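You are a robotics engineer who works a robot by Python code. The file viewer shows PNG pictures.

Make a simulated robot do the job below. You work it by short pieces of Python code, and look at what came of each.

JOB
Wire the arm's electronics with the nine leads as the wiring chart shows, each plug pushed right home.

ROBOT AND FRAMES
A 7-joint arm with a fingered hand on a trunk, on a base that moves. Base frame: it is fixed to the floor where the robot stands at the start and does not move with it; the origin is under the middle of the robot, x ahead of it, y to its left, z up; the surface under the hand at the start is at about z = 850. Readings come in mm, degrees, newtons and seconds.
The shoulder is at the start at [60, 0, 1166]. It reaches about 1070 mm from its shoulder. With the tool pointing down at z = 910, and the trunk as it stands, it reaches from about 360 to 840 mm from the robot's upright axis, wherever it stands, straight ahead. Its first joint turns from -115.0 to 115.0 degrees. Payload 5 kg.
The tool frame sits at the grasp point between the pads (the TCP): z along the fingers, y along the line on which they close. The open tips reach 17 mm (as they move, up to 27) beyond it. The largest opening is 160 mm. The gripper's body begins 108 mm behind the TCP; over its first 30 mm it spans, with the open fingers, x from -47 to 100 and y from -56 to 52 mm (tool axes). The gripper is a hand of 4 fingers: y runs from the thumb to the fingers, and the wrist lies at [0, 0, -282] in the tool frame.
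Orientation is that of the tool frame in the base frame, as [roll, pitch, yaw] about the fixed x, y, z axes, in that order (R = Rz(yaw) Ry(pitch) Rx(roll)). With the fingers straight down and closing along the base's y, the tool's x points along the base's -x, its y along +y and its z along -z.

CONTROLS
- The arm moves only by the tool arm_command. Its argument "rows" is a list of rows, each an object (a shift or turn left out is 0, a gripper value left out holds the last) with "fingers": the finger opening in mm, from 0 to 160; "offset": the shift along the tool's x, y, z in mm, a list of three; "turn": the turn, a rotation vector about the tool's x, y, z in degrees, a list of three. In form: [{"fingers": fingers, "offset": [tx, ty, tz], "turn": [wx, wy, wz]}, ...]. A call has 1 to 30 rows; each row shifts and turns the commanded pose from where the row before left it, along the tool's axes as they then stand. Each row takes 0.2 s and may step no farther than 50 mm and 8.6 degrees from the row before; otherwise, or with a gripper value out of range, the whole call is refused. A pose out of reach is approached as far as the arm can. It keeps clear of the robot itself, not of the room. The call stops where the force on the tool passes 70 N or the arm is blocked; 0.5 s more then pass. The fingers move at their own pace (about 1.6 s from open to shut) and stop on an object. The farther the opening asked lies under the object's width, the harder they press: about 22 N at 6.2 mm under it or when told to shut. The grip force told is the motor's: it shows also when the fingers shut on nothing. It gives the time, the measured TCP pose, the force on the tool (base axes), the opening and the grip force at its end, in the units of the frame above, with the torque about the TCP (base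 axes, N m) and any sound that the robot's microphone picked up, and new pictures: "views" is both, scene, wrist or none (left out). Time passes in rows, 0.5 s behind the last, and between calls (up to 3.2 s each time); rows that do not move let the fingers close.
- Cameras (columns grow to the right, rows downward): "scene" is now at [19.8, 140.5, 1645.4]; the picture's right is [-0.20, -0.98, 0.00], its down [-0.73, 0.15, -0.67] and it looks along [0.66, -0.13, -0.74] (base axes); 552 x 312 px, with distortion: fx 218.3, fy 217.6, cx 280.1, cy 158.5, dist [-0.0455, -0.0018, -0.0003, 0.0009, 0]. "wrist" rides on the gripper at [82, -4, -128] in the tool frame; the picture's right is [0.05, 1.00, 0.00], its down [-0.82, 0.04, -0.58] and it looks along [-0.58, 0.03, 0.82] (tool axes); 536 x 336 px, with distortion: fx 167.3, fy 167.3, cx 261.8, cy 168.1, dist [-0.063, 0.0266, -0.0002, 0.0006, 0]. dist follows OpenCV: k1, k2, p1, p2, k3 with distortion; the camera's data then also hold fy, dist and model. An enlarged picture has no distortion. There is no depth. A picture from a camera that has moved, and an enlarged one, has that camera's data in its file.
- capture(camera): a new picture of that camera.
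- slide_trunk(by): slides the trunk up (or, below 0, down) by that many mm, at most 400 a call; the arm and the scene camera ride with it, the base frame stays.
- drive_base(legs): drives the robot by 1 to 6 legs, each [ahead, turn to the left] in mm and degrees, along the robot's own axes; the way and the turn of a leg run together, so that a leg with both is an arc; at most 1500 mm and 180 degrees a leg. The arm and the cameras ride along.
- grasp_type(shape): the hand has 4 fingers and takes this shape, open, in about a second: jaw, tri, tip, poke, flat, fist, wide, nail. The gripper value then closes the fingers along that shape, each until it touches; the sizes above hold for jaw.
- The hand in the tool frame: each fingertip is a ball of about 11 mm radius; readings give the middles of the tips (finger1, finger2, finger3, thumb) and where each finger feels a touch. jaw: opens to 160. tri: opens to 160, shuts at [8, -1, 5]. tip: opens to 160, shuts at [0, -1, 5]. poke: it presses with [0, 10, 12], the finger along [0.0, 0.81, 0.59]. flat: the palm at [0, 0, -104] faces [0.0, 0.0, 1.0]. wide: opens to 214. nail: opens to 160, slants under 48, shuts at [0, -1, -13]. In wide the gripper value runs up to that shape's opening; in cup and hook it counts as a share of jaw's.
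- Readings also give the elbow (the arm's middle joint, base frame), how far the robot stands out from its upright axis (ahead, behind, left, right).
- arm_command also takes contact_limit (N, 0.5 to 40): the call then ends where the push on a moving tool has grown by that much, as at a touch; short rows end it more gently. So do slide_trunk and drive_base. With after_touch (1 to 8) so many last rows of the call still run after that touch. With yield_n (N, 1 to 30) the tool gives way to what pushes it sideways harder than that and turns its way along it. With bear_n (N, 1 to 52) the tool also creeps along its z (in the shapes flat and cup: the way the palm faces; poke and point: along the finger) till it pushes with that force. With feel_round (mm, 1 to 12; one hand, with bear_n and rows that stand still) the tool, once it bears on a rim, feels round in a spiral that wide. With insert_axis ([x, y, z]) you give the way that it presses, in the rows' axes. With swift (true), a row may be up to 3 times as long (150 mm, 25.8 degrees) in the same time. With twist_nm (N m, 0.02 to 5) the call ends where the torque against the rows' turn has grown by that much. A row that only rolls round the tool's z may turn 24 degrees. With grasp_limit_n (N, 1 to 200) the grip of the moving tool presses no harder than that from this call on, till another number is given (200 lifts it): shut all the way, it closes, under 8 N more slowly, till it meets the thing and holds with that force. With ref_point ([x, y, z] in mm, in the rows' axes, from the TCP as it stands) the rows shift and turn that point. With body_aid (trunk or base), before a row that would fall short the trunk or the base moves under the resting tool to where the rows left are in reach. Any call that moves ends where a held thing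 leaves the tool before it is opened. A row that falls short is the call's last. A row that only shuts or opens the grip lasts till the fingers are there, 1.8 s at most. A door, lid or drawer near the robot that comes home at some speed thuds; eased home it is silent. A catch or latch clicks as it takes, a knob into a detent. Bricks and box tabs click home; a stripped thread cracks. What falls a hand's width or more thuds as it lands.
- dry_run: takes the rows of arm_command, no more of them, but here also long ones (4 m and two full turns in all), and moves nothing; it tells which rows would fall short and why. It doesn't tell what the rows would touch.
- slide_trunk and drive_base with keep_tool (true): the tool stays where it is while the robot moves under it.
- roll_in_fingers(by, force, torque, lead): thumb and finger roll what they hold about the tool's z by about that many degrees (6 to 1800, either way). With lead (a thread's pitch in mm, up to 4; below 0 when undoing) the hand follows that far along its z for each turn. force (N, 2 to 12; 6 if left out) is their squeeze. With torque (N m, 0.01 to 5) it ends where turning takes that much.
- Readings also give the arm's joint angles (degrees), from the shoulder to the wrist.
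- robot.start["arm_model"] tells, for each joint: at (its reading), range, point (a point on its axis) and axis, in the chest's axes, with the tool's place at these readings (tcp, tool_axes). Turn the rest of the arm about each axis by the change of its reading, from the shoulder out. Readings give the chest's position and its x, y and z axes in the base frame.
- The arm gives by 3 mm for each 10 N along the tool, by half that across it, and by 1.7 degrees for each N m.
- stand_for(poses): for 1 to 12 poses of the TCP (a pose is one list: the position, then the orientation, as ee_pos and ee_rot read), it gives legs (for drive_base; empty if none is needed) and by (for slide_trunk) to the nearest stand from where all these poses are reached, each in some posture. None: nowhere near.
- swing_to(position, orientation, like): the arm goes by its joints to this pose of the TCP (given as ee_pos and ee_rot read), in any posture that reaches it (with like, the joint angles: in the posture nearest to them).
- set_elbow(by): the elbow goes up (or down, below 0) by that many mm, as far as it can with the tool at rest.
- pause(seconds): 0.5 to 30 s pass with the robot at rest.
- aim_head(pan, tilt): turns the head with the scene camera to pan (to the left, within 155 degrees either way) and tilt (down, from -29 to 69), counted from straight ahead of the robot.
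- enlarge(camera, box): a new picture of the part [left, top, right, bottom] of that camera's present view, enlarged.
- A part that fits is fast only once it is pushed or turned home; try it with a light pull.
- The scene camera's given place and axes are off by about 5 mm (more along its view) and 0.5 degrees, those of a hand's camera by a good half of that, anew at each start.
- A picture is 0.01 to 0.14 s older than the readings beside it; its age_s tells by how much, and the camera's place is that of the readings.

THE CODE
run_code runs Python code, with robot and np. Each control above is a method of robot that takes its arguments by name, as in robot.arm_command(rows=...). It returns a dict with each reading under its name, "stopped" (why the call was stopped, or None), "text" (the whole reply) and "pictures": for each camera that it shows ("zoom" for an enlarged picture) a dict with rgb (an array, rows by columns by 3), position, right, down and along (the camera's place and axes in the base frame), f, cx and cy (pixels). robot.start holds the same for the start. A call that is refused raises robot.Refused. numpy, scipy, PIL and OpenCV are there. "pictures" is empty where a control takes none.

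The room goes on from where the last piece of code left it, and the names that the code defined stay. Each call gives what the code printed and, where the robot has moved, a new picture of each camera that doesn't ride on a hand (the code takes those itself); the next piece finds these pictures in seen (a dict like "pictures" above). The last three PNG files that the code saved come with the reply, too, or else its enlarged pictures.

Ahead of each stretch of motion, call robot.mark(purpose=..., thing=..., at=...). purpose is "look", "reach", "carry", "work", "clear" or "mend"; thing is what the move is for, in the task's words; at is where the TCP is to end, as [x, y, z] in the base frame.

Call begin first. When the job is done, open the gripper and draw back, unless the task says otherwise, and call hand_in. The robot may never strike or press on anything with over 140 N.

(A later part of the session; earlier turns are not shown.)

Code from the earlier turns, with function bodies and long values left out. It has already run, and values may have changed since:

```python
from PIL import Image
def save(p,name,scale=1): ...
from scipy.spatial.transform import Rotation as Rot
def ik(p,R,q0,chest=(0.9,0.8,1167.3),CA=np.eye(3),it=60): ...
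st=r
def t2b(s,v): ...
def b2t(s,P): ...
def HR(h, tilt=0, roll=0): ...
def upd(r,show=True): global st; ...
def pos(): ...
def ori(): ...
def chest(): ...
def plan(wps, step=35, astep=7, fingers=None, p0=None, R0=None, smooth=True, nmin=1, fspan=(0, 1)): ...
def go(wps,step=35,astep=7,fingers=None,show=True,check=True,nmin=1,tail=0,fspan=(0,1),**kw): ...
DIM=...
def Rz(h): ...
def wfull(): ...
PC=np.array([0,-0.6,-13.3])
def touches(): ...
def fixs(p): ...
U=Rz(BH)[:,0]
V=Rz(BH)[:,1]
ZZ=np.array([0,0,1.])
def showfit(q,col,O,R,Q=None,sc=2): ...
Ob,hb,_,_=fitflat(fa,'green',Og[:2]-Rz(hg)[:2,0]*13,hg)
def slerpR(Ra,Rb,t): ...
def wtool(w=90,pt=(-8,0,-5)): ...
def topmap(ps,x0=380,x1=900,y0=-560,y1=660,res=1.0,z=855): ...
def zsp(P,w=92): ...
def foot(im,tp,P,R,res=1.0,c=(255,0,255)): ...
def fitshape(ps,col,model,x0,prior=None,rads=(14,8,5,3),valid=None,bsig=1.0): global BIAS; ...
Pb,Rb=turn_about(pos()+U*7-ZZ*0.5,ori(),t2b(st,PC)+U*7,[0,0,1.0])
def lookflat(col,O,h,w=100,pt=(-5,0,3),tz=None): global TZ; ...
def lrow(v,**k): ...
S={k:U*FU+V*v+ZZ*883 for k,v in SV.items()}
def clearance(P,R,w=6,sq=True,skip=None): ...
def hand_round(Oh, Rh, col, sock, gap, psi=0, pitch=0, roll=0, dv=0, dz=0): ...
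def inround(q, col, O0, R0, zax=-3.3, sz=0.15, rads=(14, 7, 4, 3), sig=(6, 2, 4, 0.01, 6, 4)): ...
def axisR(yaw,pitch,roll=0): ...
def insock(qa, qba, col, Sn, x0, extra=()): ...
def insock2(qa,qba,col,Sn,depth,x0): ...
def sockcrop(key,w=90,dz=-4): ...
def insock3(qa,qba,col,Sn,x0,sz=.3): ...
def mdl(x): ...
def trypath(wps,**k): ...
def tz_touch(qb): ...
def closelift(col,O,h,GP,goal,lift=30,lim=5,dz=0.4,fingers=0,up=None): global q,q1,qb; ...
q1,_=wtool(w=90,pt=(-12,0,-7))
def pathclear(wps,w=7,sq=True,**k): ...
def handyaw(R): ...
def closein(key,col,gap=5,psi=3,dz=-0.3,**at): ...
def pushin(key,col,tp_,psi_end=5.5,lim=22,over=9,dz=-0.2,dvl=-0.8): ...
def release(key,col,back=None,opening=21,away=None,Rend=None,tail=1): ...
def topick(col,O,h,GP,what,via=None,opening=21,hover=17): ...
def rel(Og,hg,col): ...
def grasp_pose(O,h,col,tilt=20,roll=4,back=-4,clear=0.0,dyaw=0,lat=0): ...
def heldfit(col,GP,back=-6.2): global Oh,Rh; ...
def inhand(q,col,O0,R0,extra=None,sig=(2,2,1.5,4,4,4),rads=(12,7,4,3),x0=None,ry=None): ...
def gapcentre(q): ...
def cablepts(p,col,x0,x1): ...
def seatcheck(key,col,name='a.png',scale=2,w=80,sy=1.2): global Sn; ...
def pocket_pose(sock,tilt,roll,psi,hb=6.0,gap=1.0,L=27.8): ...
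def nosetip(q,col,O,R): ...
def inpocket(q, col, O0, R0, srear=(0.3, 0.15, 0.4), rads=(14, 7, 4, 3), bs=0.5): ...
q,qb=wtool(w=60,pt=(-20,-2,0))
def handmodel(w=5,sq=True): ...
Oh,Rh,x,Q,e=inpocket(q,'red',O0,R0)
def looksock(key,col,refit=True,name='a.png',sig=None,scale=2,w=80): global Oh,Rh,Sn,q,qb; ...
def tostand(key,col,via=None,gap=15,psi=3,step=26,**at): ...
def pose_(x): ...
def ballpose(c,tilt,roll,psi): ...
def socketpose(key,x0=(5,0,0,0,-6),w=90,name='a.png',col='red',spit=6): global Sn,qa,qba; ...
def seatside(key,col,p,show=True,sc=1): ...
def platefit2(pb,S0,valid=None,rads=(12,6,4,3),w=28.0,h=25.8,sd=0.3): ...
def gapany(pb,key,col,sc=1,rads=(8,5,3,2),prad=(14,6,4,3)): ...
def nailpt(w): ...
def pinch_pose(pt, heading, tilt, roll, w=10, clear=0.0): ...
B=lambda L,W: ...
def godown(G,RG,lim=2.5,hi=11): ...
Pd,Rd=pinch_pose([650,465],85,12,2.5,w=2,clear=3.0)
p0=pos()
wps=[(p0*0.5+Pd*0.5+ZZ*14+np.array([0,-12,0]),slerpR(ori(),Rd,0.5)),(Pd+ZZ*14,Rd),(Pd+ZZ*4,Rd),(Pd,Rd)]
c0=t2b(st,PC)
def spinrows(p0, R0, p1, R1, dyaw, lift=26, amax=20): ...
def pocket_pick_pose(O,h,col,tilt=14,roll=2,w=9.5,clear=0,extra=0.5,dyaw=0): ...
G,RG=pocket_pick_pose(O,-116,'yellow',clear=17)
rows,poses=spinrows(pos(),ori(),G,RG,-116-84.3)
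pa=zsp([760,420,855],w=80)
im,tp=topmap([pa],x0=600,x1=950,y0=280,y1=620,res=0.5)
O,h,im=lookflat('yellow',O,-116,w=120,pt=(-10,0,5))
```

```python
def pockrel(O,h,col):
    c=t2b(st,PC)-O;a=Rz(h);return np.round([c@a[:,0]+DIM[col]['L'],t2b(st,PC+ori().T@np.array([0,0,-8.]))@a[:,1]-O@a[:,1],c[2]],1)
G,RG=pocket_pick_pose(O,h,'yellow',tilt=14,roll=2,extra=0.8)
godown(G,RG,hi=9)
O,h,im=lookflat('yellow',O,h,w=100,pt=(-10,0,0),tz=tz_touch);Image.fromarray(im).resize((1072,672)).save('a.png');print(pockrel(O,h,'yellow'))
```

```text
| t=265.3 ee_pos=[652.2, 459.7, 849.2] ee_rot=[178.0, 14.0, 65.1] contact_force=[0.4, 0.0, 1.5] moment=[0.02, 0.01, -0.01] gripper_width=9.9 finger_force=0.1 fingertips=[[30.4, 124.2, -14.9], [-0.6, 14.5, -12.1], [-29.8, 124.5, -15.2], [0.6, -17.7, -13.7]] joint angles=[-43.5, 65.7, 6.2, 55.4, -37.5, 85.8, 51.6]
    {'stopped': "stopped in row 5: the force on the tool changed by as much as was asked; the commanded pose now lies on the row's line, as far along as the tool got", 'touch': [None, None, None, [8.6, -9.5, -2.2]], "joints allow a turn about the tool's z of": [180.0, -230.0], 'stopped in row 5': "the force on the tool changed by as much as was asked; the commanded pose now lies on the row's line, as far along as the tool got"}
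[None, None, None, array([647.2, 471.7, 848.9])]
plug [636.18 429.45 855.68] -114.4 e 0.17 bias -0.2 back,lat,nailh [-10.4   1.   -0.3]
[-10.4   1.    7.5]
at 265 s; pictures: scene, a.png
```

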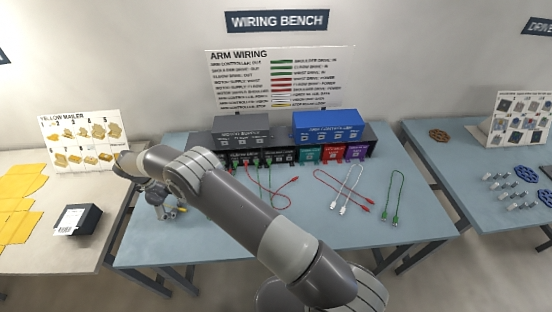

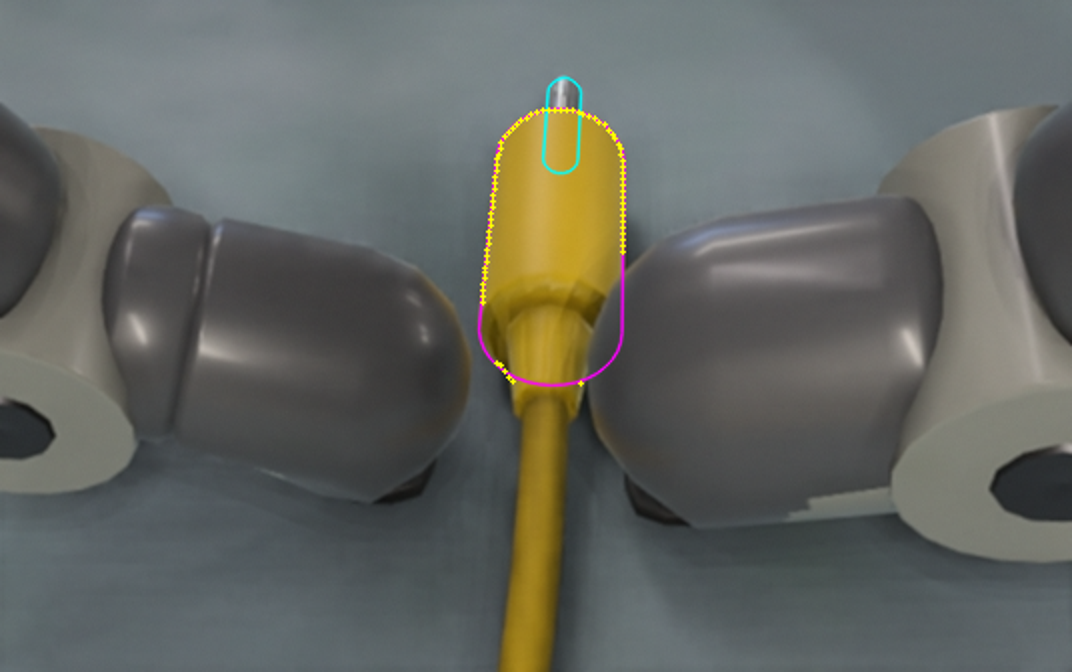

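```python
def pocketclose(O,h,col,goal,back=-11.4,lift=25,lim=5,dz=0.0,latoff=0.0):
    global q1,q,qb,Ob,Rb
    rl=pockrel(O,h,col);a=Rz(h)
    upd(robot.arm_command(rows=[lrow(a[:,0]*(back-rl[0])-a[:,1]*(rl[1]-latoff)+ZZ*dz),dict(fingers=0)],grasp_limit_n=lim))
    q1,_=wtool(w=90,pt=(-16,-2,-3));Ob=b2t(st,O);Rb=ori().T@Rz(h)
    robot.mark(purpose='carry',thing=f'{col} plug to {goal}',at=[float(v) for v in S[goal]-U*50])
    go([(pos()+ZZ*lift,None)],step=9,check=False,tail=1)
    return heldpocket(col)
def heldpocket(col,ry=-1.6,name='a.png'):
    global q,qb,Oh,Rh
    q,qb=wtool(w=70,pt=(-20,-2,0));L=DIM[col]['L'];O0=Ob.copy();O0[1]+=ry-(Ob-Rb[:,0]*L)[1]
    Oh,Rh,x,Q,e=inpocket(q,col,O0,Rb);print('bench rear',(Ob-Rb[:,0]*L).round(1),'held rear',(Oh-Rh[:,0]*L).round(1),x.round(1),round(e,2),round(BIAS,1),len(Q))
    Image.fromarray(showfit(q,col,Oh,Rh,Q,sc=2)).save(name)
pocketclose(O,h,'yellow','LOOP');save(q1,'b.png',1)
```

```text
| t=266.8 ee_pos=[652.1, 460.8, 850.8] ee_rot=[177.6, 13.8, 64.8] contact_force=[1.0, 0.1, 2.3] moment=[-0.07, -0.31, -0.02] gripper_width=0.0 finger_force=5.0 fingertips=[[29.6, 120.4, -11.7], [0.4, 9.7, -11.3], [-29.8, 115.2, -5.9], [-0.4, -12.1, -14.0]] joint angles=[-43.8, 65.7, 6.0, 55.4, -37.6, 85.7, 52.1]
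    {'touch': [[31.7, 118.9, -1.9], [-2.9, 1.1, -4.2], None, [-4.3, -2.9, -5.9]], "joints allow a turn about the tool's z of": [180.0, -230.0]}
| t=268.0 ee_pos=[651.1, 461.7, 874.6] ee_rot=[178.1, 14.0, 65.2] contact_force=[0.1, -0.4, 0.6] moment=[0.01, -0.04, 0.01] gripper_width=0.0 finger_force=2.8 fingertips=[[29.7, 108.8, -3.5], [-0.2, 8.4, -12.7], [-30.3, 107.9, -3.1], [-0.4, -12.1, -14.0]] joint angles=[-43.8, 63.6, 5.9, 55.5, -37.9, 88.3, 50.4]
    {'touch': [None, [-4.0, 1.4, -5.8], None, [-4.1, -3.0, -5.5]], "joints allow a turn about the tool's z of": [180.0, -230.0]}
bench rear [-9.5 -0.6 -3.3] held rear [-9.8 -1.3 -3.5] [ 0.2  0.3  0.3  0.  -4.9  4. ] 0.19 -0.6 55
at 268 s; pictures: scene, a.png, b.png
```

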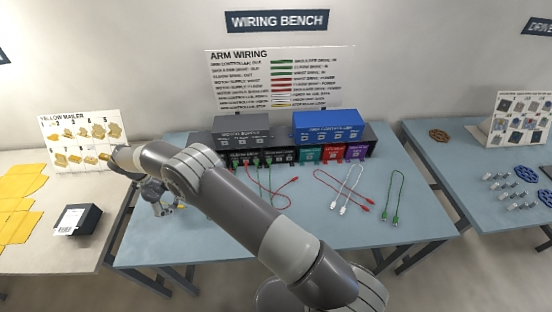

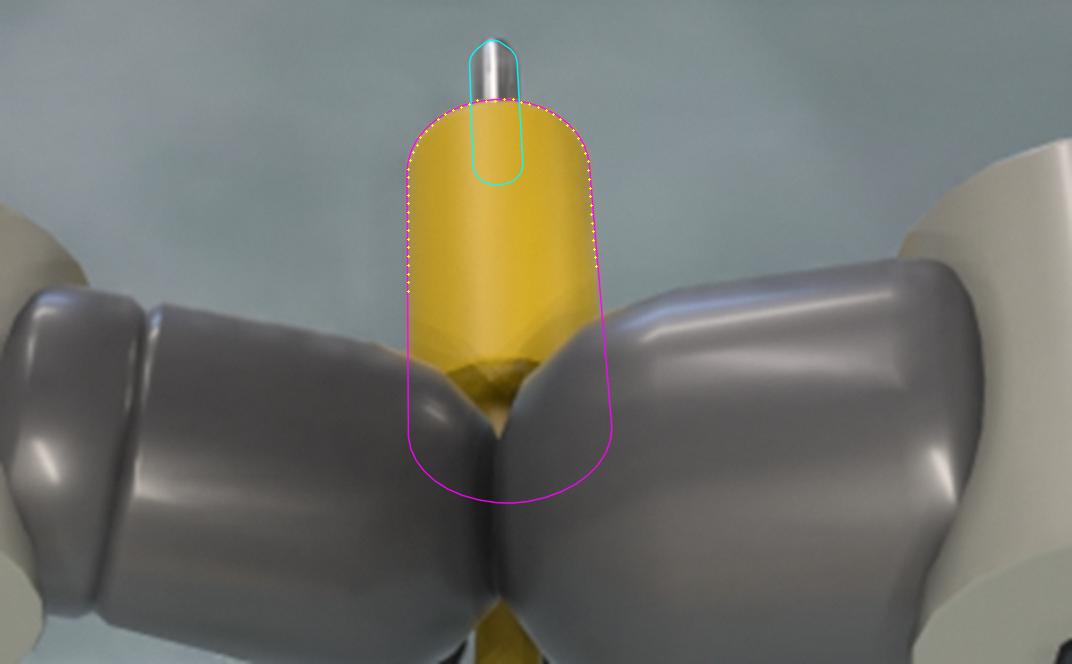

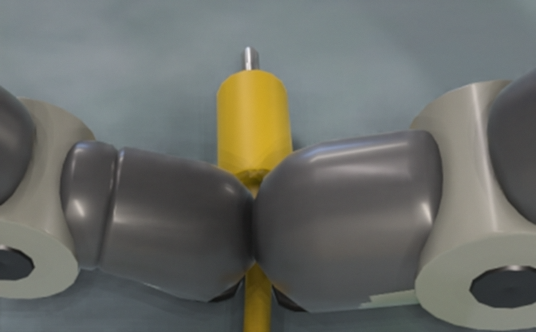

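```python
sc_=fixs(robot.capture(camera='scene')['pictures']['scene'])
ps=[sc_]+[zsp(P,w=110) for P in([720,-560,855],[480,-480,855],[700,-250,855],[520,-220,855],[660,-20,855])]
im,tp=topmap(ps,x0=300,x1=900,y0=-720,y1=130,res=0.8);Image.fromarray(im).save('a.png')
```

```text
at 268 s; pictures: a.png
```

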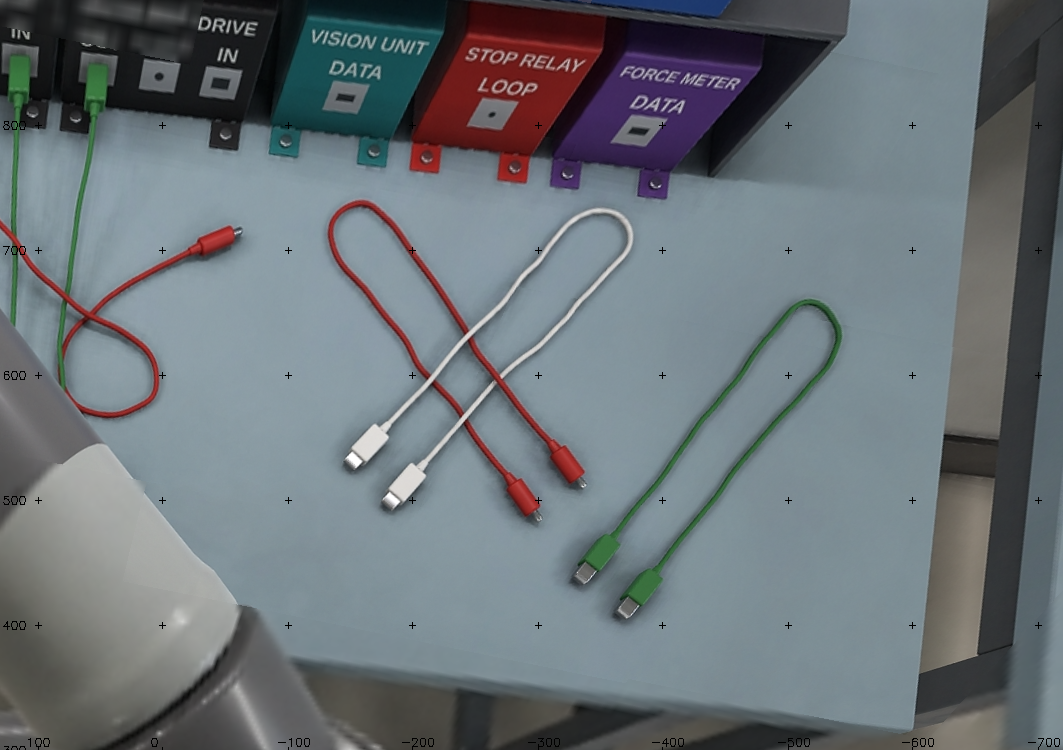

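```python
from scipy.interpolate import CubicSpline, PchipInterpolator
def smoothpath(keys,step=36,astep=7.5,ramp=3):
    # keys: (p,heading,tilt,roll); corner-cutting smoothing, even pace, eased ends
    K=np.array([np.r_[k[0],k[1:]] for k in keys],float)
    for _ in range(4):
        K=np.vstack([K[:1],np.stack([K[:-1]*.75+K[1:]*.25,K[:-1]*.25+K[1:]*.75],1).reshape(-1,6),K[-1:]])
    Rs=Rot.from_matrix(np.array([HR(*k[3:]) for k in K]))
    seg=np.maximum(np.linalg.norm(np.diff(K[:,:3],axis=0),axis=1)/step,np.degrees((Rs[:-1].inv()*Rs[1:]).magnitude())/astep)+1e-6
    s=np.r_[0,np.cumsum(seg)];n=int(np.ceil(s[-1]+ramp));w=np.ones(n)
    for i in range(min(ramp,n//2)): w[i]=w[-1-i]=(i+1)/(ramp+1)
    ss=np.cumsum(w)/w.sum()*s[-1]
    return [(np.array([np.interp(t,s,K[:,j]) for j in range(3)]),HR(*[np.interp(t,s,K[:,j]) for j in(3,4,5)])) for t in ss]
def posrows(poses,p0=None,R0=None):
    pp=pos() if p0 is None else p0;Rp=ori() if R0 is None else R0;rows=[]
    for p,R in poses:
        rows.append(dict(offset=[float(x) for x in Rp.T@(p-pp)],turn=[float(x) for x in Rot.from_matrix(Rp.T@R).as_rotvec(degrees=True)]));pp,Rp=p,R
    return rows
def htr(R):
    a=Rot.from_matrix(R@np.diag([-1.,1,-1])).as_euler('ZXY',degrees=True);return a[0],-a[2],a[1]
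def here(): return (pos(),*htr(ori()))
print(here())
def iktrace(poses,every=3):
    q_=np.array(st['joint angles'],float);mx=0
    for i,(p_,R_) in enumerate(poses):
        q_,e=ik(p_,R_,q_,**chest());mx=max(mx,e)
        if i%every==0 or i==len(poses)-1: print(i,p_.round(),q_.round(),round(e,1))
Ps,Rs_=hand_round(Oh,Rh,'yellow',S['LOOP'],45,psi=2,roll=3,dz=14);hs=htr(Rs_);print(Ps,hs)
keys=[here(),([665,450,1050],-105,22,2),([700,415,1400],-92,38,2),([690,380,1490],-90,42,2),([520,110,1490],-88,42,2),([470,-25,1480],-85,42,2),([475,-85,1400],-75,38,2),([630,-95,1210],-45,28,2),([680,-170,1050],-20,18,2),(Ps+ZZ*35-U*12,*hs),(Ps,*hs)]
poses=smoothpath(keys,step=40);print(len(poses));iktrace(poses,4)
sub=poses[1::2]+poses[-1:];print(robot.dry_run(rows=posrows(sub)[:30])['text'])
```

```text
(array([649.59, 462.04, 875.5 ]), np.float64(-114.34875556172926), np.float64(14.169545284725968), np.float64(2.0102165895751125))
[ 691.33 -241.56  892.79] (np.float64(-8.444333985443427), np.float64(9.040158452092001), np.float64(2.9917874940836966))
47
0 [650. 461. 885.] [-44.  63.   6.  55. -39.  90.  49.] 0.0
4 [ 662.  452. 1014.] [-47.  61.   1.  41. -51. 118.  26.] 0.0
8 [ 677.  438. 1172.] [-51.  85. -43.  17. -72. 146. -65.] 401.2
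12 [ 692.  421. 1330.] [-73.  73. -36.  39. -64. 123. -49.] 490.6
16 [ 681.  370. 1471.] [-70.  59. -38.  38. -62. 127. -48.] 405.5
20 [ 600.  236. 1490.] [ -38.   76. -113.   31.  -76.  131. -133.] 527.2
24 [ 520.   98. 1488.] [ -22.   75. -147.    4. -105.  164. -172.] 596.8
28 [ 472.  -44. 1452.] [ -26.   81. -147.   19. -106.  164. -172.] 654.9
32 [ 539.  -89. 1321.] [ -24.   98. -147.   10. -110.  164. -172.] 837.2
36 [ 629. -109. 1192.] [ -31.  112. -147.    7. -109.  164. -172.] 940.9
40 [ 674. -170. 1053.] [-112.  -18. -147.    2. -164.  164. -172.] 1045.9
44 [ 683. -239.  921.] [-112.  -18. -147.    2. -164.  164. -172.] 1160.4
46 [ 691. -242.  893.] [-112.  -18. -147.    2. -164.  164. -172.] 1185.1
would fall short: row 4, 5, 6, 7, 8, 9, 10, 11, 12, 14, 15, 16, 17, 18, 19, 20, 21, 22, 23, 24 (row 4: the arm is stretched; short by 34.0 mm and 2.0 degrees; another posture of the arm reaches the last pose; with body_aid the robot looks for a place from which the rows are in reach)
fingertips at the last pose, as now bent (base frame): [[680.0, -130.0, 894.0], [694.0, -234.0, 902.0], [739.0, -140.0, 904.0], [690.0, -255.0, 903.0]]
at 268 s; pictures: scene
```

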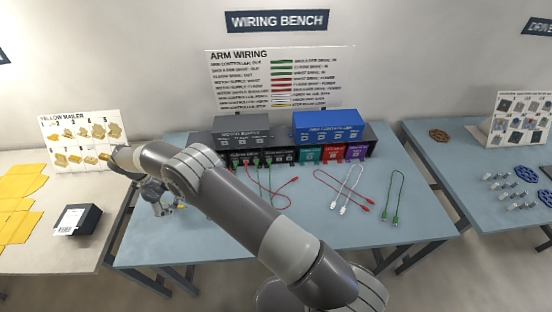

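```python
keys=[here(),([655,450,1000],-85,16,2),([650,410,1330],-22,30,2),([640,370,1490],-10,36,2),([540,130,1490],-10,24,2),([490,-25,1480],-10,16,2),([490,-85,1400],-10,14,2),([630,-95,1210],-10,14,2),([680,-170,1050],-9,12,2),(Ps+ZZ*35-U*12,*hs),(Ps,*hs)]
poses=smoothpath(keys,step=40);print(len(poses));iktrace(poses,4)
sub=poses[1::2]+poses[-1:];print(robot.dry_run(rows=posrows(sub)[:30])['text'])
```

```text
47
0 [650. 461. 883.] [-44.  63.   6.  56. -39.  89.  49.] 0.0
4 [653. 451. 988.] [-45.  53.   7.  60. -47.  95.  25.] 0.0
8 [ 653.  434. 1134.] [-47.  39.   7.  63. -58. 103.  -5.] 0.0
12 [ 650.  413. 1288.] [-47.  26.   9.  64. -65. 105. -35.] 0.0
16 [ 641.  377. 1440.] [-46.  17.   9.  57. -68. 110. -61.] 0.0
20 [ 588.  245. 1490.] [-37.  -2.   6.  70. -58. 111. -77.] 0.0
24 [ 531.   99. 1487.] [-31. -16.  -5.  82. -52. 116. -96.] 0.0
28 [ 491.  -45. 1451.] [  -5.  -18.   -8.   90.  -43.  118. -124.] 35.3
32 [ 549.  -89. 1320.] [   9.  -17.   -5.  106.  -26.   92. -121.] 0.0
36 [ 632. -110. 1188.] [   9.   -2.   -6.  112.  -15.   67. -115.] 0.0
40 [ 674. -171. 1051.] [  14.   15.   -8.  112.   -3.   49. -122.] 0.0
44 [ 683. -239.  921.] [  23.   33.   -6.  107.    6.   39. -132.] 0.0
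46 [ 691. -242.  893.] [  24.   36.   -5.  106.    8.   37. -132.] 0.0
would fall short: row 14, 15, 16, 17 (row 14: joint 2 at its end (1 is at the shoulder); short by 72.0 mm and 3.0 degrees; another posture of the arm reaches the last pose; with body_aid the robot looks for a place from which the rows are in reach)
fingertips at the last pose, as now bent (base frame): [[680.0, -130.0, 894.0], [694.0, -234.0, 902.0], [739.0, -140.0, 903.0], [691.0, -254.0, 903.0]]
at 268 s; pictures: scene
```

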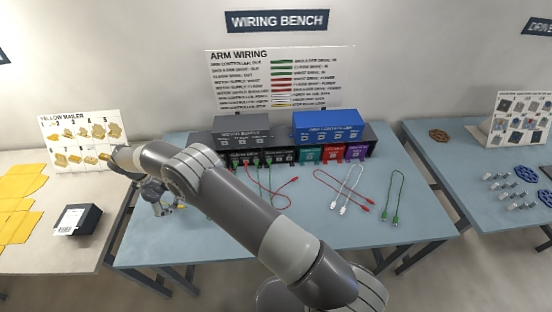

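```python
keys=[here(),([655,450,1000],-85,16,2),([650,410,1330],-22,30,2),([645,370,1490],-10,34,2),([640,120,1490],-10,26,2),([650,-45,1485],-10,18,2),([620,-55,1425],-10,10,2),([490,-55,1330],-10,2,2),([500,-105,1240],-10,2,2),([640,-130,1100],-9,6,2),(Ps+ZZ*70-U*15+V*25,*hs),(Ps,*hs)]
poses=smoothpath(keys,step=38);print(len(poses));iktrace(poses,4)
sub=poses[1::2]+poses[-1:];print(robot.dry_run(rows=posrows(sub)[:30])['text'])
```

```text
50
0 [650. 461. 883.] [-44.  63.   6.  56. -39.  89.  49.] 0.0
4 [653. 451. 988.] [-45.  52.   7.  60. -47.  95.  25.] 0.0
8 [ 653.  434. 1135.] [-47.  39.   7.  63. -58. 103.  -6.] 0.0
12 [ 651.  414. 1283.] [-47.  26.   9.  64. -65. 105. -34.] 0.0
16 [ 647.  383. 1430.] [-46.  19.   9.  56. -68. 110. -61.] 0.0
20 [ 643.  254. 1490.] [-34.   6.   6.  62. -58. 110. -79.] 0.0
24 [ 642.  104. 1489.] [-23.  -2.  -4.  70. -45. 109. -98.] 0.0
28 [ 642.  -42. 1469.] [ -11.    1.  -17.   67.  -39.  118. -125.] 0.0
32 [ 540.  -55. 1366.] [ -11.  -12.  -17.   94.  -39.  113. -123.] 0.0
36 [ 511.  -99. 1242.] [  -9.  -15.  -22.  113.  -31.   93. -120.] 0.0
40 [ 606. -127. 1130.] [  -8.    3.  -27.  114.  -14.   69. -121.] 0.0
44 [ 666. -186. 1009.] [   1.   22.  -26.  111.    7.   51. -134.] 0.0
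48 [ 690. -238.  901.] [  12.   37.  -20.  106.   21.   41. -144.] 0.0
49 [ 691. -242.  893.] [  13.   38.  -19.  106.   21.   40. -144.] 0.0
every row is in reach
fingertips at the last pose, as now bent (base frame): [[681.0, -130.0, 894.0], [694.0, -233.0, 902.0], [739.0, -140.0, 903.0], [691.0, -254.0, 902.0]]
at 268 s; pictures: scene
```

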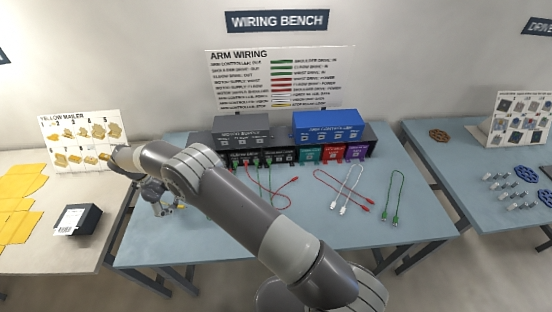

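```python
keys1=[here(),([655,450,1000],-85,16,2),([660,410,1330],-25,28,2),([665,380,1480],-10,36,2)]
poses=smoothpath(keys1,step=42);rows=posrows(poses);print(len(rows),robot.dry_run(rows=rows)['text'][:100])
r=upd(robot.arm_command(rows=rows+[dict()]*2))
sc_=fixs(robot.capture(camera='scene')['pictures']['scene']);save(sc_,'b.png',2);heldpocket('yellow');save(wfull(),'c.png',2)
```

```text
19 every row is in reach
fingertips at the last pose, as now bent (base frame): [[660.0, 490.0, 1469.0]
| t=272.4 ee_pos=[667.5, 376.4, 1481.2] ee_rot=[177.2, 35.9, 168.4] contact_force=[0.2, -0.9, -0.8] moment=[-0.02, 0.0, 0.04] gripper_width=0.0 finger_force=3.2 fingertips=[[29.7, 108.8, -3.5], [0.4, 8.4, -11.7], [-29.7, 110.2, -3.6], [-0.4, -12.1, -14.0]] joint angles=[-46.8, 20.4, 5.5, 46.3, -68.8, 112.4, -71.8]
    {'mean force': [0.01, -0.11, -0.14], 'touch': [None, [-3.9, 0.9, -5.2], None, [-3.6, -3.0, -5.4]], "joints allow a turn about the tool's z of": [240.0, -100.0]}
bench rear [-9.5 -0.6 -3.3] held rear [-9.9 -1.8 -3.5] [  0.3  -0.2   0.3   0.  -27.5  -1.7] 0.11 -0.7 50
at 275 s; pictures: scene, b.png, a.png, c.png
```

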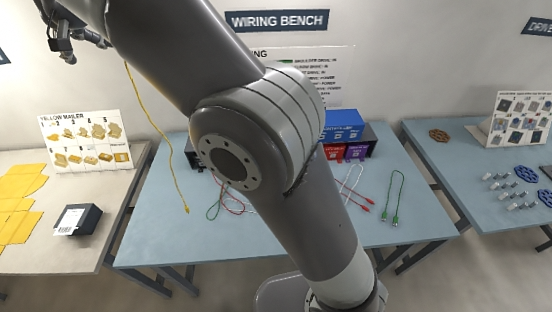

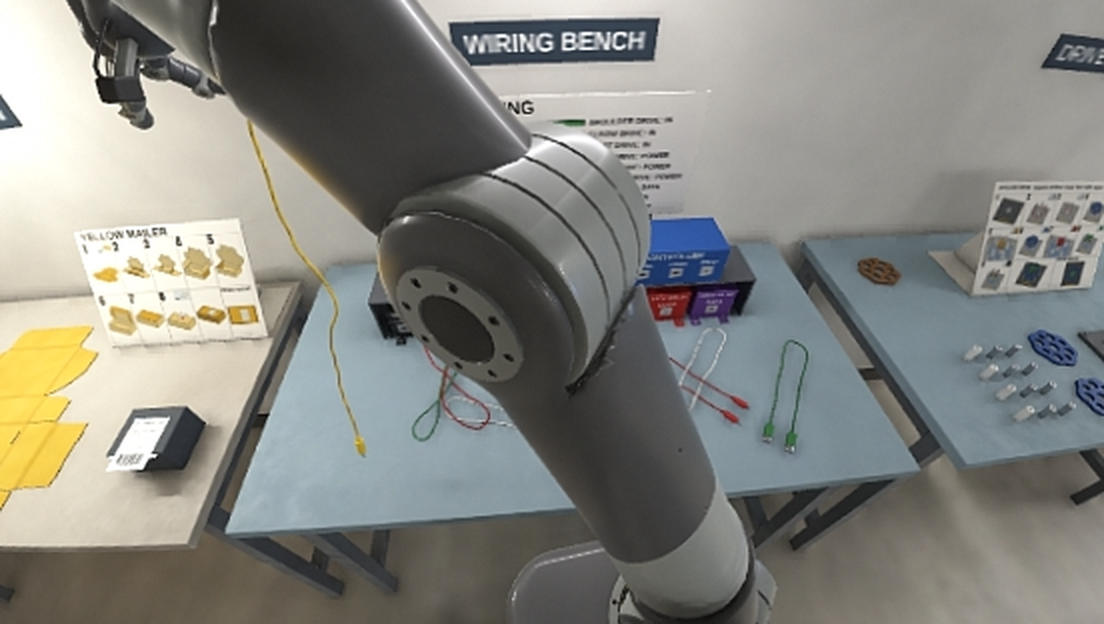

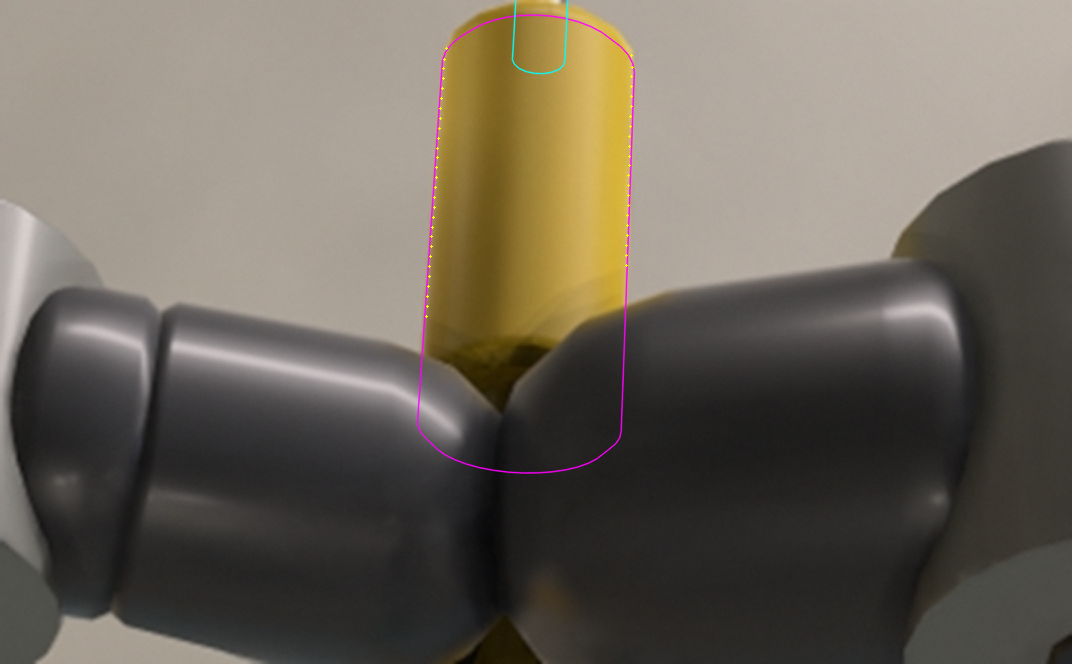

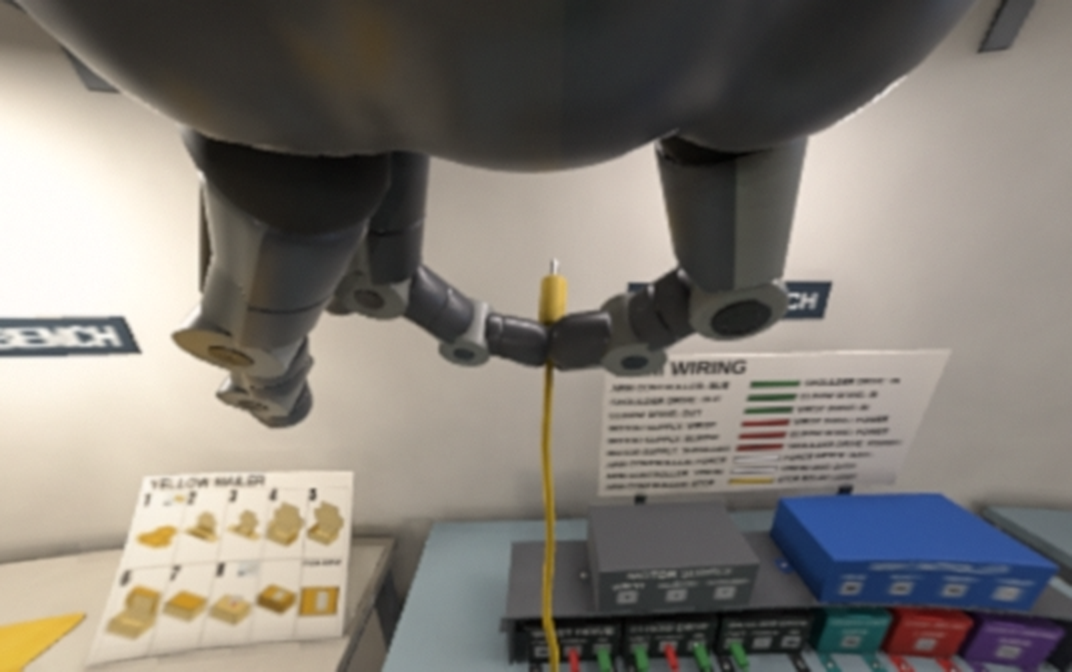

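```python
Pd,Rd=pinch_pose([660,-108],-8,10,7,w=0,clear=5)
print(clearance(Pd,Rd,w=0,sq='now'))
hd=htr(Rd)
keys=[here(),([650,300,1488],-10,32,2),([625,80,1488],-10,20,2),([615,-35,1484],-10,10,2),([590,-45,1425],-10,4,2),([475,-45,1310],-10,0,2),([470,-100,1190],-10,0,3),([560,-112,1040],-9,5,5),(Pd+ZZ*50-U*15,*hd),(Pd+ZZ*12,*hd),(Pd,*hd)]
poses=smoothpath(keys,step=38);print(len(poses));iktrace(poses,5)
sub=poses[1::2]+poses[-1:];d=robot.dry_run(rows=posrows(sub)[:30])['text'];print(d)
assert 'every row' in d
rows=posrows(poses)
def runrows(rows,tail=2,**k):
    rows=rows+[dict()]*tail
    for i in range(0,len(rows),30):
        r=upd(robot.arm_command(rows=rows[i:i+30],**k))
        if r['stopped']: break
    return r
print(len(rows))
```

```text
{'thumb:tab': 5.2}
33
0 [ 667.  367. 1482.] [-46.  19.   6.  48. -68. 112. -72.] 0.0
5 [ 640.  209. 1488.] [-32.   3.   2.  65. -53. 111. -86.] 0.0
10 [ 620.   20. 1486.] [ -17.   -0.  -13.   65.  -46.  125. -120.] 0.0
15 [ 532.  -45. 1367.] [ -13.  -11.  -17.   93.  -41.  118. -124.] 0.0
20 [ 477.  -90. 1202.] [  -2.  -17.  -17.  122.  -28.   89. -120.] 0.0
25 [ 563. -110. 1036.] [  -2.    4.  -22.  128.   -3.   52. -122.] 0.0
30 [ 657. -105.  883.] [   7.   30.  -11.  121.   29.   28. -137.] 0.0
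32 [ 663. -106.  855.] [   9.   34.   -9.  120.   32.   25. -139.] 0.0
every row is in reach
fingertips at the last pose, as now bent (base frame): [[645.0, 7.0, 866.0], [659.0, -98.0, 867.0], [704.0, -2.0, 875.0], [656.0, -118.0, 866.0]]
33
at 279 s; pictures: scene
```

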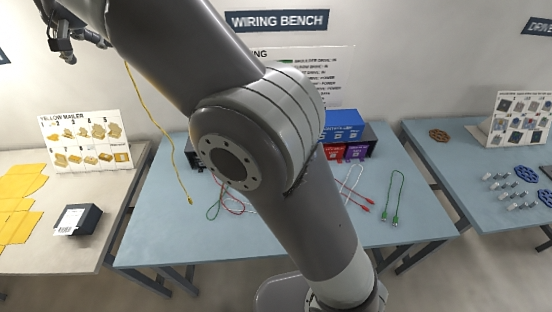

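```python
keys=keys[:8]+[(Pd+ZZ*70-U*22,*hd),(Pd+ZZ*28-U*3,*hd)]
poses=smoothpath(keys,step=41,ramp=3);rows=posrows(poses);print(len(rows))
r=runrows(rows,tail=0)
r=upd(robot.arm_command(rows=[dict()]))
save(wfull(),'b.png',2);save(zsp([580,-80,855],w=130),'a.png',2)
```

```text
31
| t=288.5 ee_pos=[652.5, -103.3, 892.3] ee_rot=[173.1, 9.7, 170.5] contact_force=[0.4, 0.2, -0.5] moment=[-0.01, 0.02, 0.0] gripper_width=0.0 finger_force=3.3 fingertips=[[30.1, 101.2, 0.7], [0.4, 8.4, -11.7], [-30.1, 102.0, 1.1], [-0.4, -12.1, -14.0]] joint angles=[77.6, 75.9, 82.2, 122.0, -106.8, 76.2, -59.0]
    {'touch': [None, [-5.4, 0.2, -4.6], None, [-4.7, -2.6, -5.6]], "joints allow a turn about the tool's z of": [250.0, -110.0]}
| t=289.2 ee_pos=[655.7, -104.2, 883.9] ee_rot=[173.0, 9.8, 170.8] contact_force=[0.0, 0.1, -0.1] moment=[-0.01, 0.01, 0.02] gripper_width=0.0 finger_force=3.1 fingertips=[[30.2, 109.3, -3.7], [0.4, 8.4, -11.7], [-30.1, 110.1, -4.2], [-0.4, -12.1, -14.0]] joint angles=[76.9, 76.4, 81.0, 121.2, -107.5, 75.4, -58.8]
    {'touch': [None, [-4.9, -0.5, -3.8], None, [-4.8, -2.7, -5.0]], "joints allow a turn about the tool's z of": [250.0, -110.0]}
| t=289.5 ee_pos=[655.7, -104.4, 883.8] ee_rot=[173.0, 9.8, 170.8] contact_force=[-0.4, 0.3, 0.8] moment=[-0.02, 0.01, 0.0] gripper_width=0.0 finger_force=2.5 fingertips=[[30.2, 109.3, -3.7], [0.4, 8.4, -11.7], [-30.1, 110.1, -4.2], [-0.4, -12.1, -14.0]] joint angles=[76.9, 76.4, 81.0, 121.2, -107.5, 75.4, -58.7]
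    {'mean force': [-0.13, 0.23, -0.5], 'touch': [None, [-4.9, 0.7, -4.3], None, [-4.2, -3.5, -5.7]], "joints allow a turn about the tool's z of": [250.0, -110.0]}
at 290 s; pictures: scene, b.png, a.png
```

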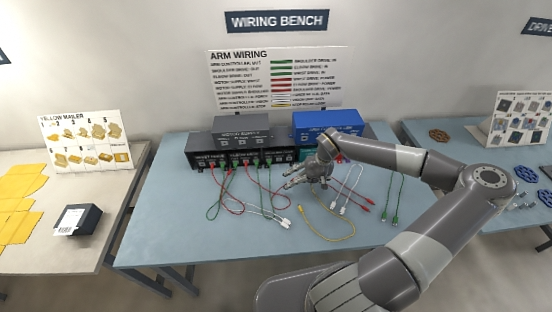

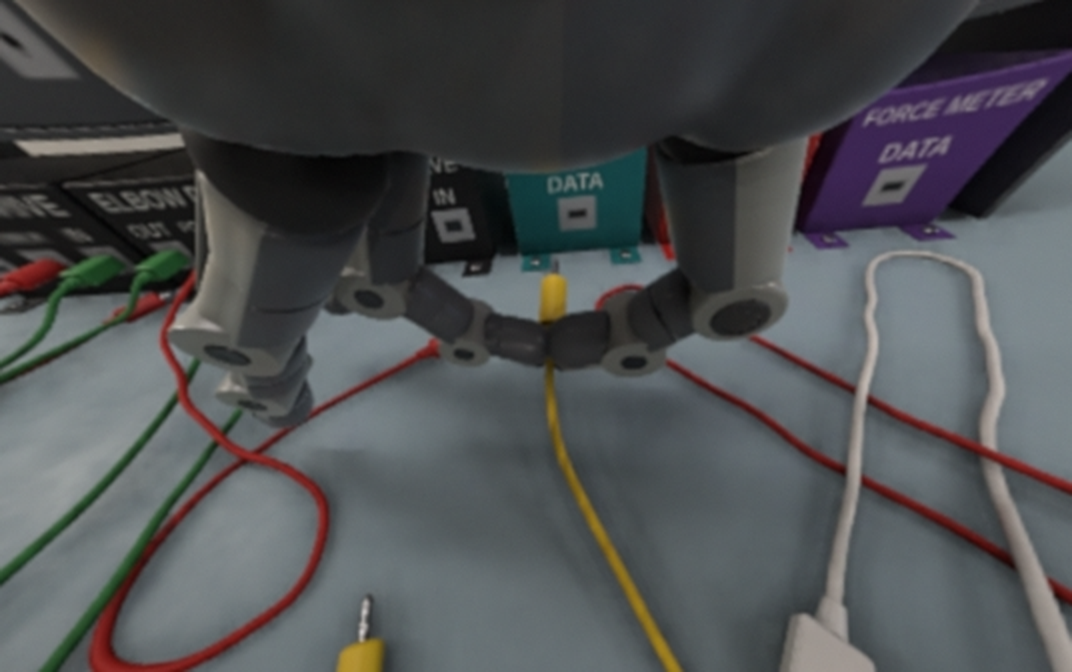

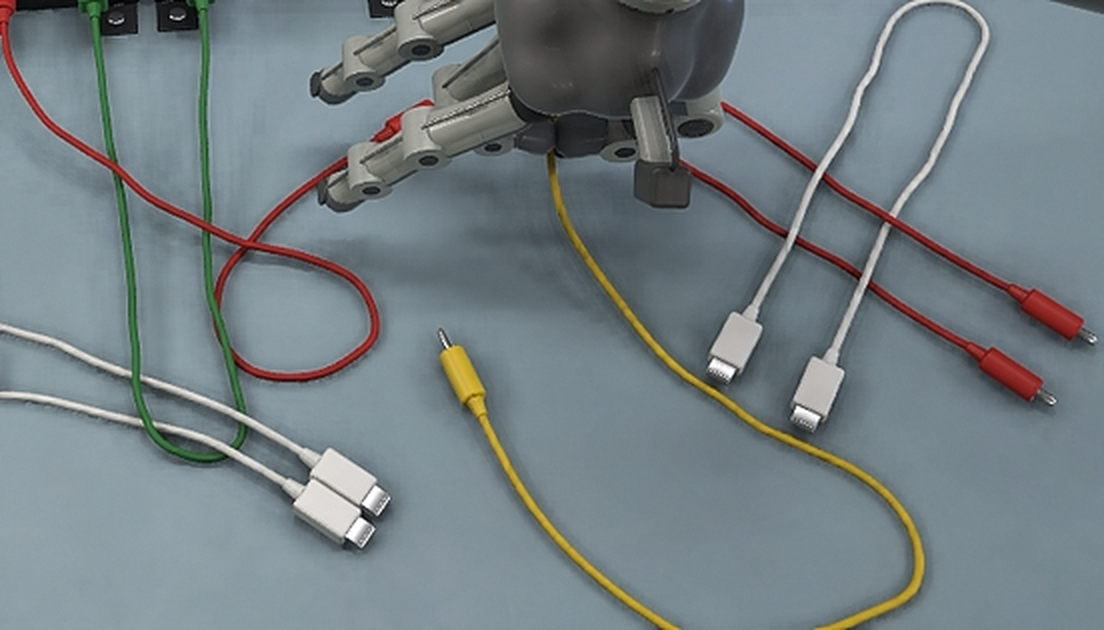

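```python
print(st['elbow'])
robot.mark(purpose='mend',thing='yellow plug: level it on the bench and grip again',at=[float(v) for v in Pd])
r=go([(Pd+ZZ*6,Rd),(Pd,Rd)],step=8,check=False)
upd(robot.arm_command(rows=[dict(fingers=9.5)]))
c0=t2b(st,PC);O=np.r_[c0[:2]+Rz(-8)[:2,0]*(27.4+11),855.7]
O,h,im=lookflat('yellow',O,-8,w=110,pt=(-12,0,0));Image.fromarray(im).resize((1072,672)).save('a.png');print(pockrel(O,h,'yellow'))
```

```text
[294.9, -359.6, 1250.8]
| t=291.0 ee_pos=[663.9, -108.1, 853.5] ee_rot=[173.0, 9.7, 170.6] contact_force=[0.4, -0.6, 1.1] moment=[-0.02, 0.02, 0.01] gripper_width=0.0 finger_force=2.9 fingertips=[[30.2, 109.3, -3.7], [0.4, 8.4, -11.7], [-30.1, 110.1, -4.2], [-0.4, -12.1, -14.0]] joint angles=[75.5, 79.1, 77.9, 119.5, -110.5, 73.8, -58.2]
    {'touch': [None, [-5.2, 0.2, -4.2], None, [-5.2, -3.0, -4.6]], "joints allow a turn about the tool's z of": [240.0, -110.0]}
| t=292.2 ee_pos=[663.9, -108.0, 853.8] ee_rot=[173.0, 9.8, 170.7] contact_force=[0.1, 0.3, -0.7] moment=[0.0, 0.01, -0.01] gripper_width=10.0 finger_force=0.1 fingertips=[[30.4, 125.1, -14.9], [-0.1, 15.9, -12.5], [-30.2, 123.9, -13.7], [0.2, -16.8, -14.3]] joint angles=[75.5, 79.1, 77.9, 119.5, -110.5, 73.8, -58.1]
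    {'mean force': [0.05, 0.05, 0.16], "joints allow a turn about the tool's z of": [240.0, -110.0]}
plug [ 701.56 -109.27  855.7 ] -0.4 e 0.23 bias -0.4 back,lat,nailh [-13.1   0.1   1.7]
[-13.1   0.1  11.2]
at 292 s; pictures: scene, a.png
```

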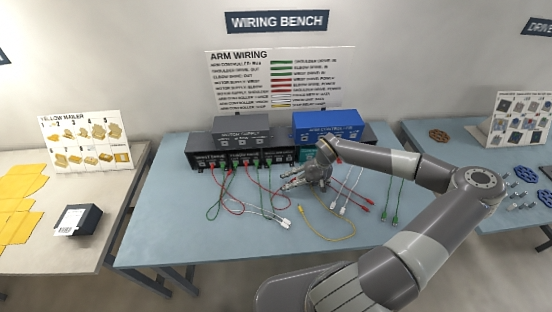

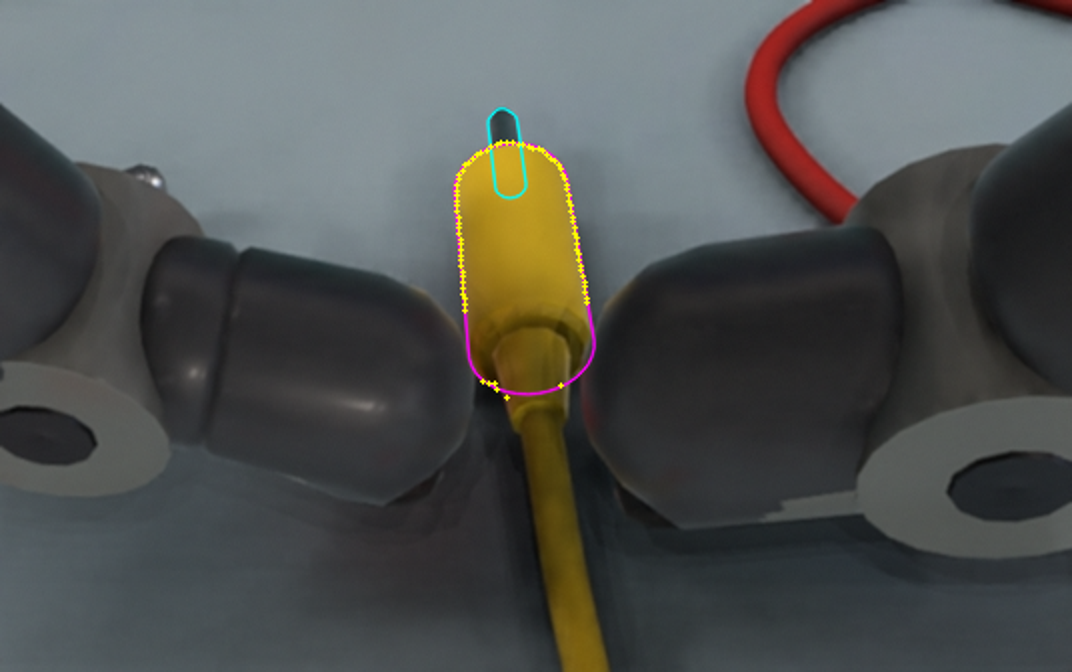

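```python
G,RG=pocket_pick_pose(O,h,'yellow',tilt=15,roll=2.2,extra=0.6)
go([(G+ZZ*2.5,RG)],step=4,astep=3,check=False,show=False)
rows,_=plan([(G+[0,0,-2.5],RG)],step=1.2,p0=G+[0,0,2.5],R0=RG,smooth=False)
r=upd(robot.arm_command(rows=rows,contact_limit=2.5));print([None if t is None else t.round(1) for t in touches()])
O,h,im=lookflat('yellow',O,h,w=100,pt=(-10,0,0),tz=tz_touch);Image.fromarray(im).resize((1072,672)).save('b.png');rl=pockrel(O,h,'yellow');print(rl)
assert rl[2]<8.6 and abs(rl[1])<2.5
pocketclose(O,h,'yellow','LOOP',back=-11.3,lift=22)
```

```text
| t=295.1 ee_pos=[666.0, -107.3, 849.6] ee_rot=[177.3, 15.0, 179.3] contact_force=[-0.7, -0.3, 1.2] moment=[-0.04, 0.03, 0.01] gripper_width=10.5 finger_force=0.0 fingertips=[[30.4, 125.1, -14.9], [-0.1, 15.9, -12.5], [-30.2, 123.9, -13.7], [0.2, -16.8, -14.3]] joint angles=[75.6, 77.2, 75.9, 123.1, -116.1, 69.7, -59.1]
    {'stopped': "stopped in row 5: the force on the tool changed by as much as was asked; the commanded pose now lies on the row's line, as far along as the tool got", 'touch': [None, None, None, [8.4, -14.7, -2.4]], "joints allow a turn about the tool's z of": [200.0, -120.0], 'stopped in row 5': "the force on the tool changed by as much as was asked; the commanded pose now lies on the row's line, as far along as the tool got"}
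[None, None, None, array([ 657.3, -122. ,  849.1])]
plug [ 703.06 -110.59  855.4 ] -0.2 e 0.18 bias -0.2 back,lat,nailh [-12.5   1.2  -0.8]
[-12.5   1.2   7.7]
| t=296.5 ee_pos=[666.2, -106.9, 850.8] ee_rot=[176.9, 15.0, 179.4] contact_force=[-0.5, 1.0, 1.5] moment=[0.29, 0.05, 0.01] gripper_width=0.2 finger_force=5.5 fingertips=[[30.3, 118.6, -10.2], [0.4, 9.1, -11.4], [-30.4, 112.3, -5.4], [-0.3, -13.2, -13.6]] joint angles=[75.6, 77.4, 76.0, 122.8, -115.6, 69.7, -59.6]
    {'touch': [[32.7, 118.6, -1.0], [-3.0, 0.5, -5.6], None, [-3.4, -3.5, -5.8]], "joints allow a turn about the tool's z of": [200.0, -120.0]}
| t=297.9 ee_pos=[669.5, -107.9, 872.0] ee_rot=[177.3, 14.9, 179.3] contact_force=[0.4, -0.2, -0.9] moment=[-0.02, 0.01, -0.02] gripper_width=0.2 finger_force=3.3 fingertips=[[29.5, 110.0, -4.3], [0.4, 9.1, -11.4], [-29.6, 110.0, -2.8], [-0.3, -13.2, -13.6]] joint angles=[76.2, 75.2, 78.0, 123.1, -113.2, 70.4, -60.6]
    {'touch': [None, [-3.9, 1.7, -4.4], None, [-3.0, -2.4, -6.4]], "joints allow a turn about the tool's z of": [230.0, -110.0]}
bench rear [-9.2 -2.  -2.8] held rear [-9.4 -1.4 -2.9] [ 0.1  0.2  0.2 -0.  -4.3  3.6] 0.22 -0.4 56
at 298 s; pictures: scene, b.png, a.png
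```

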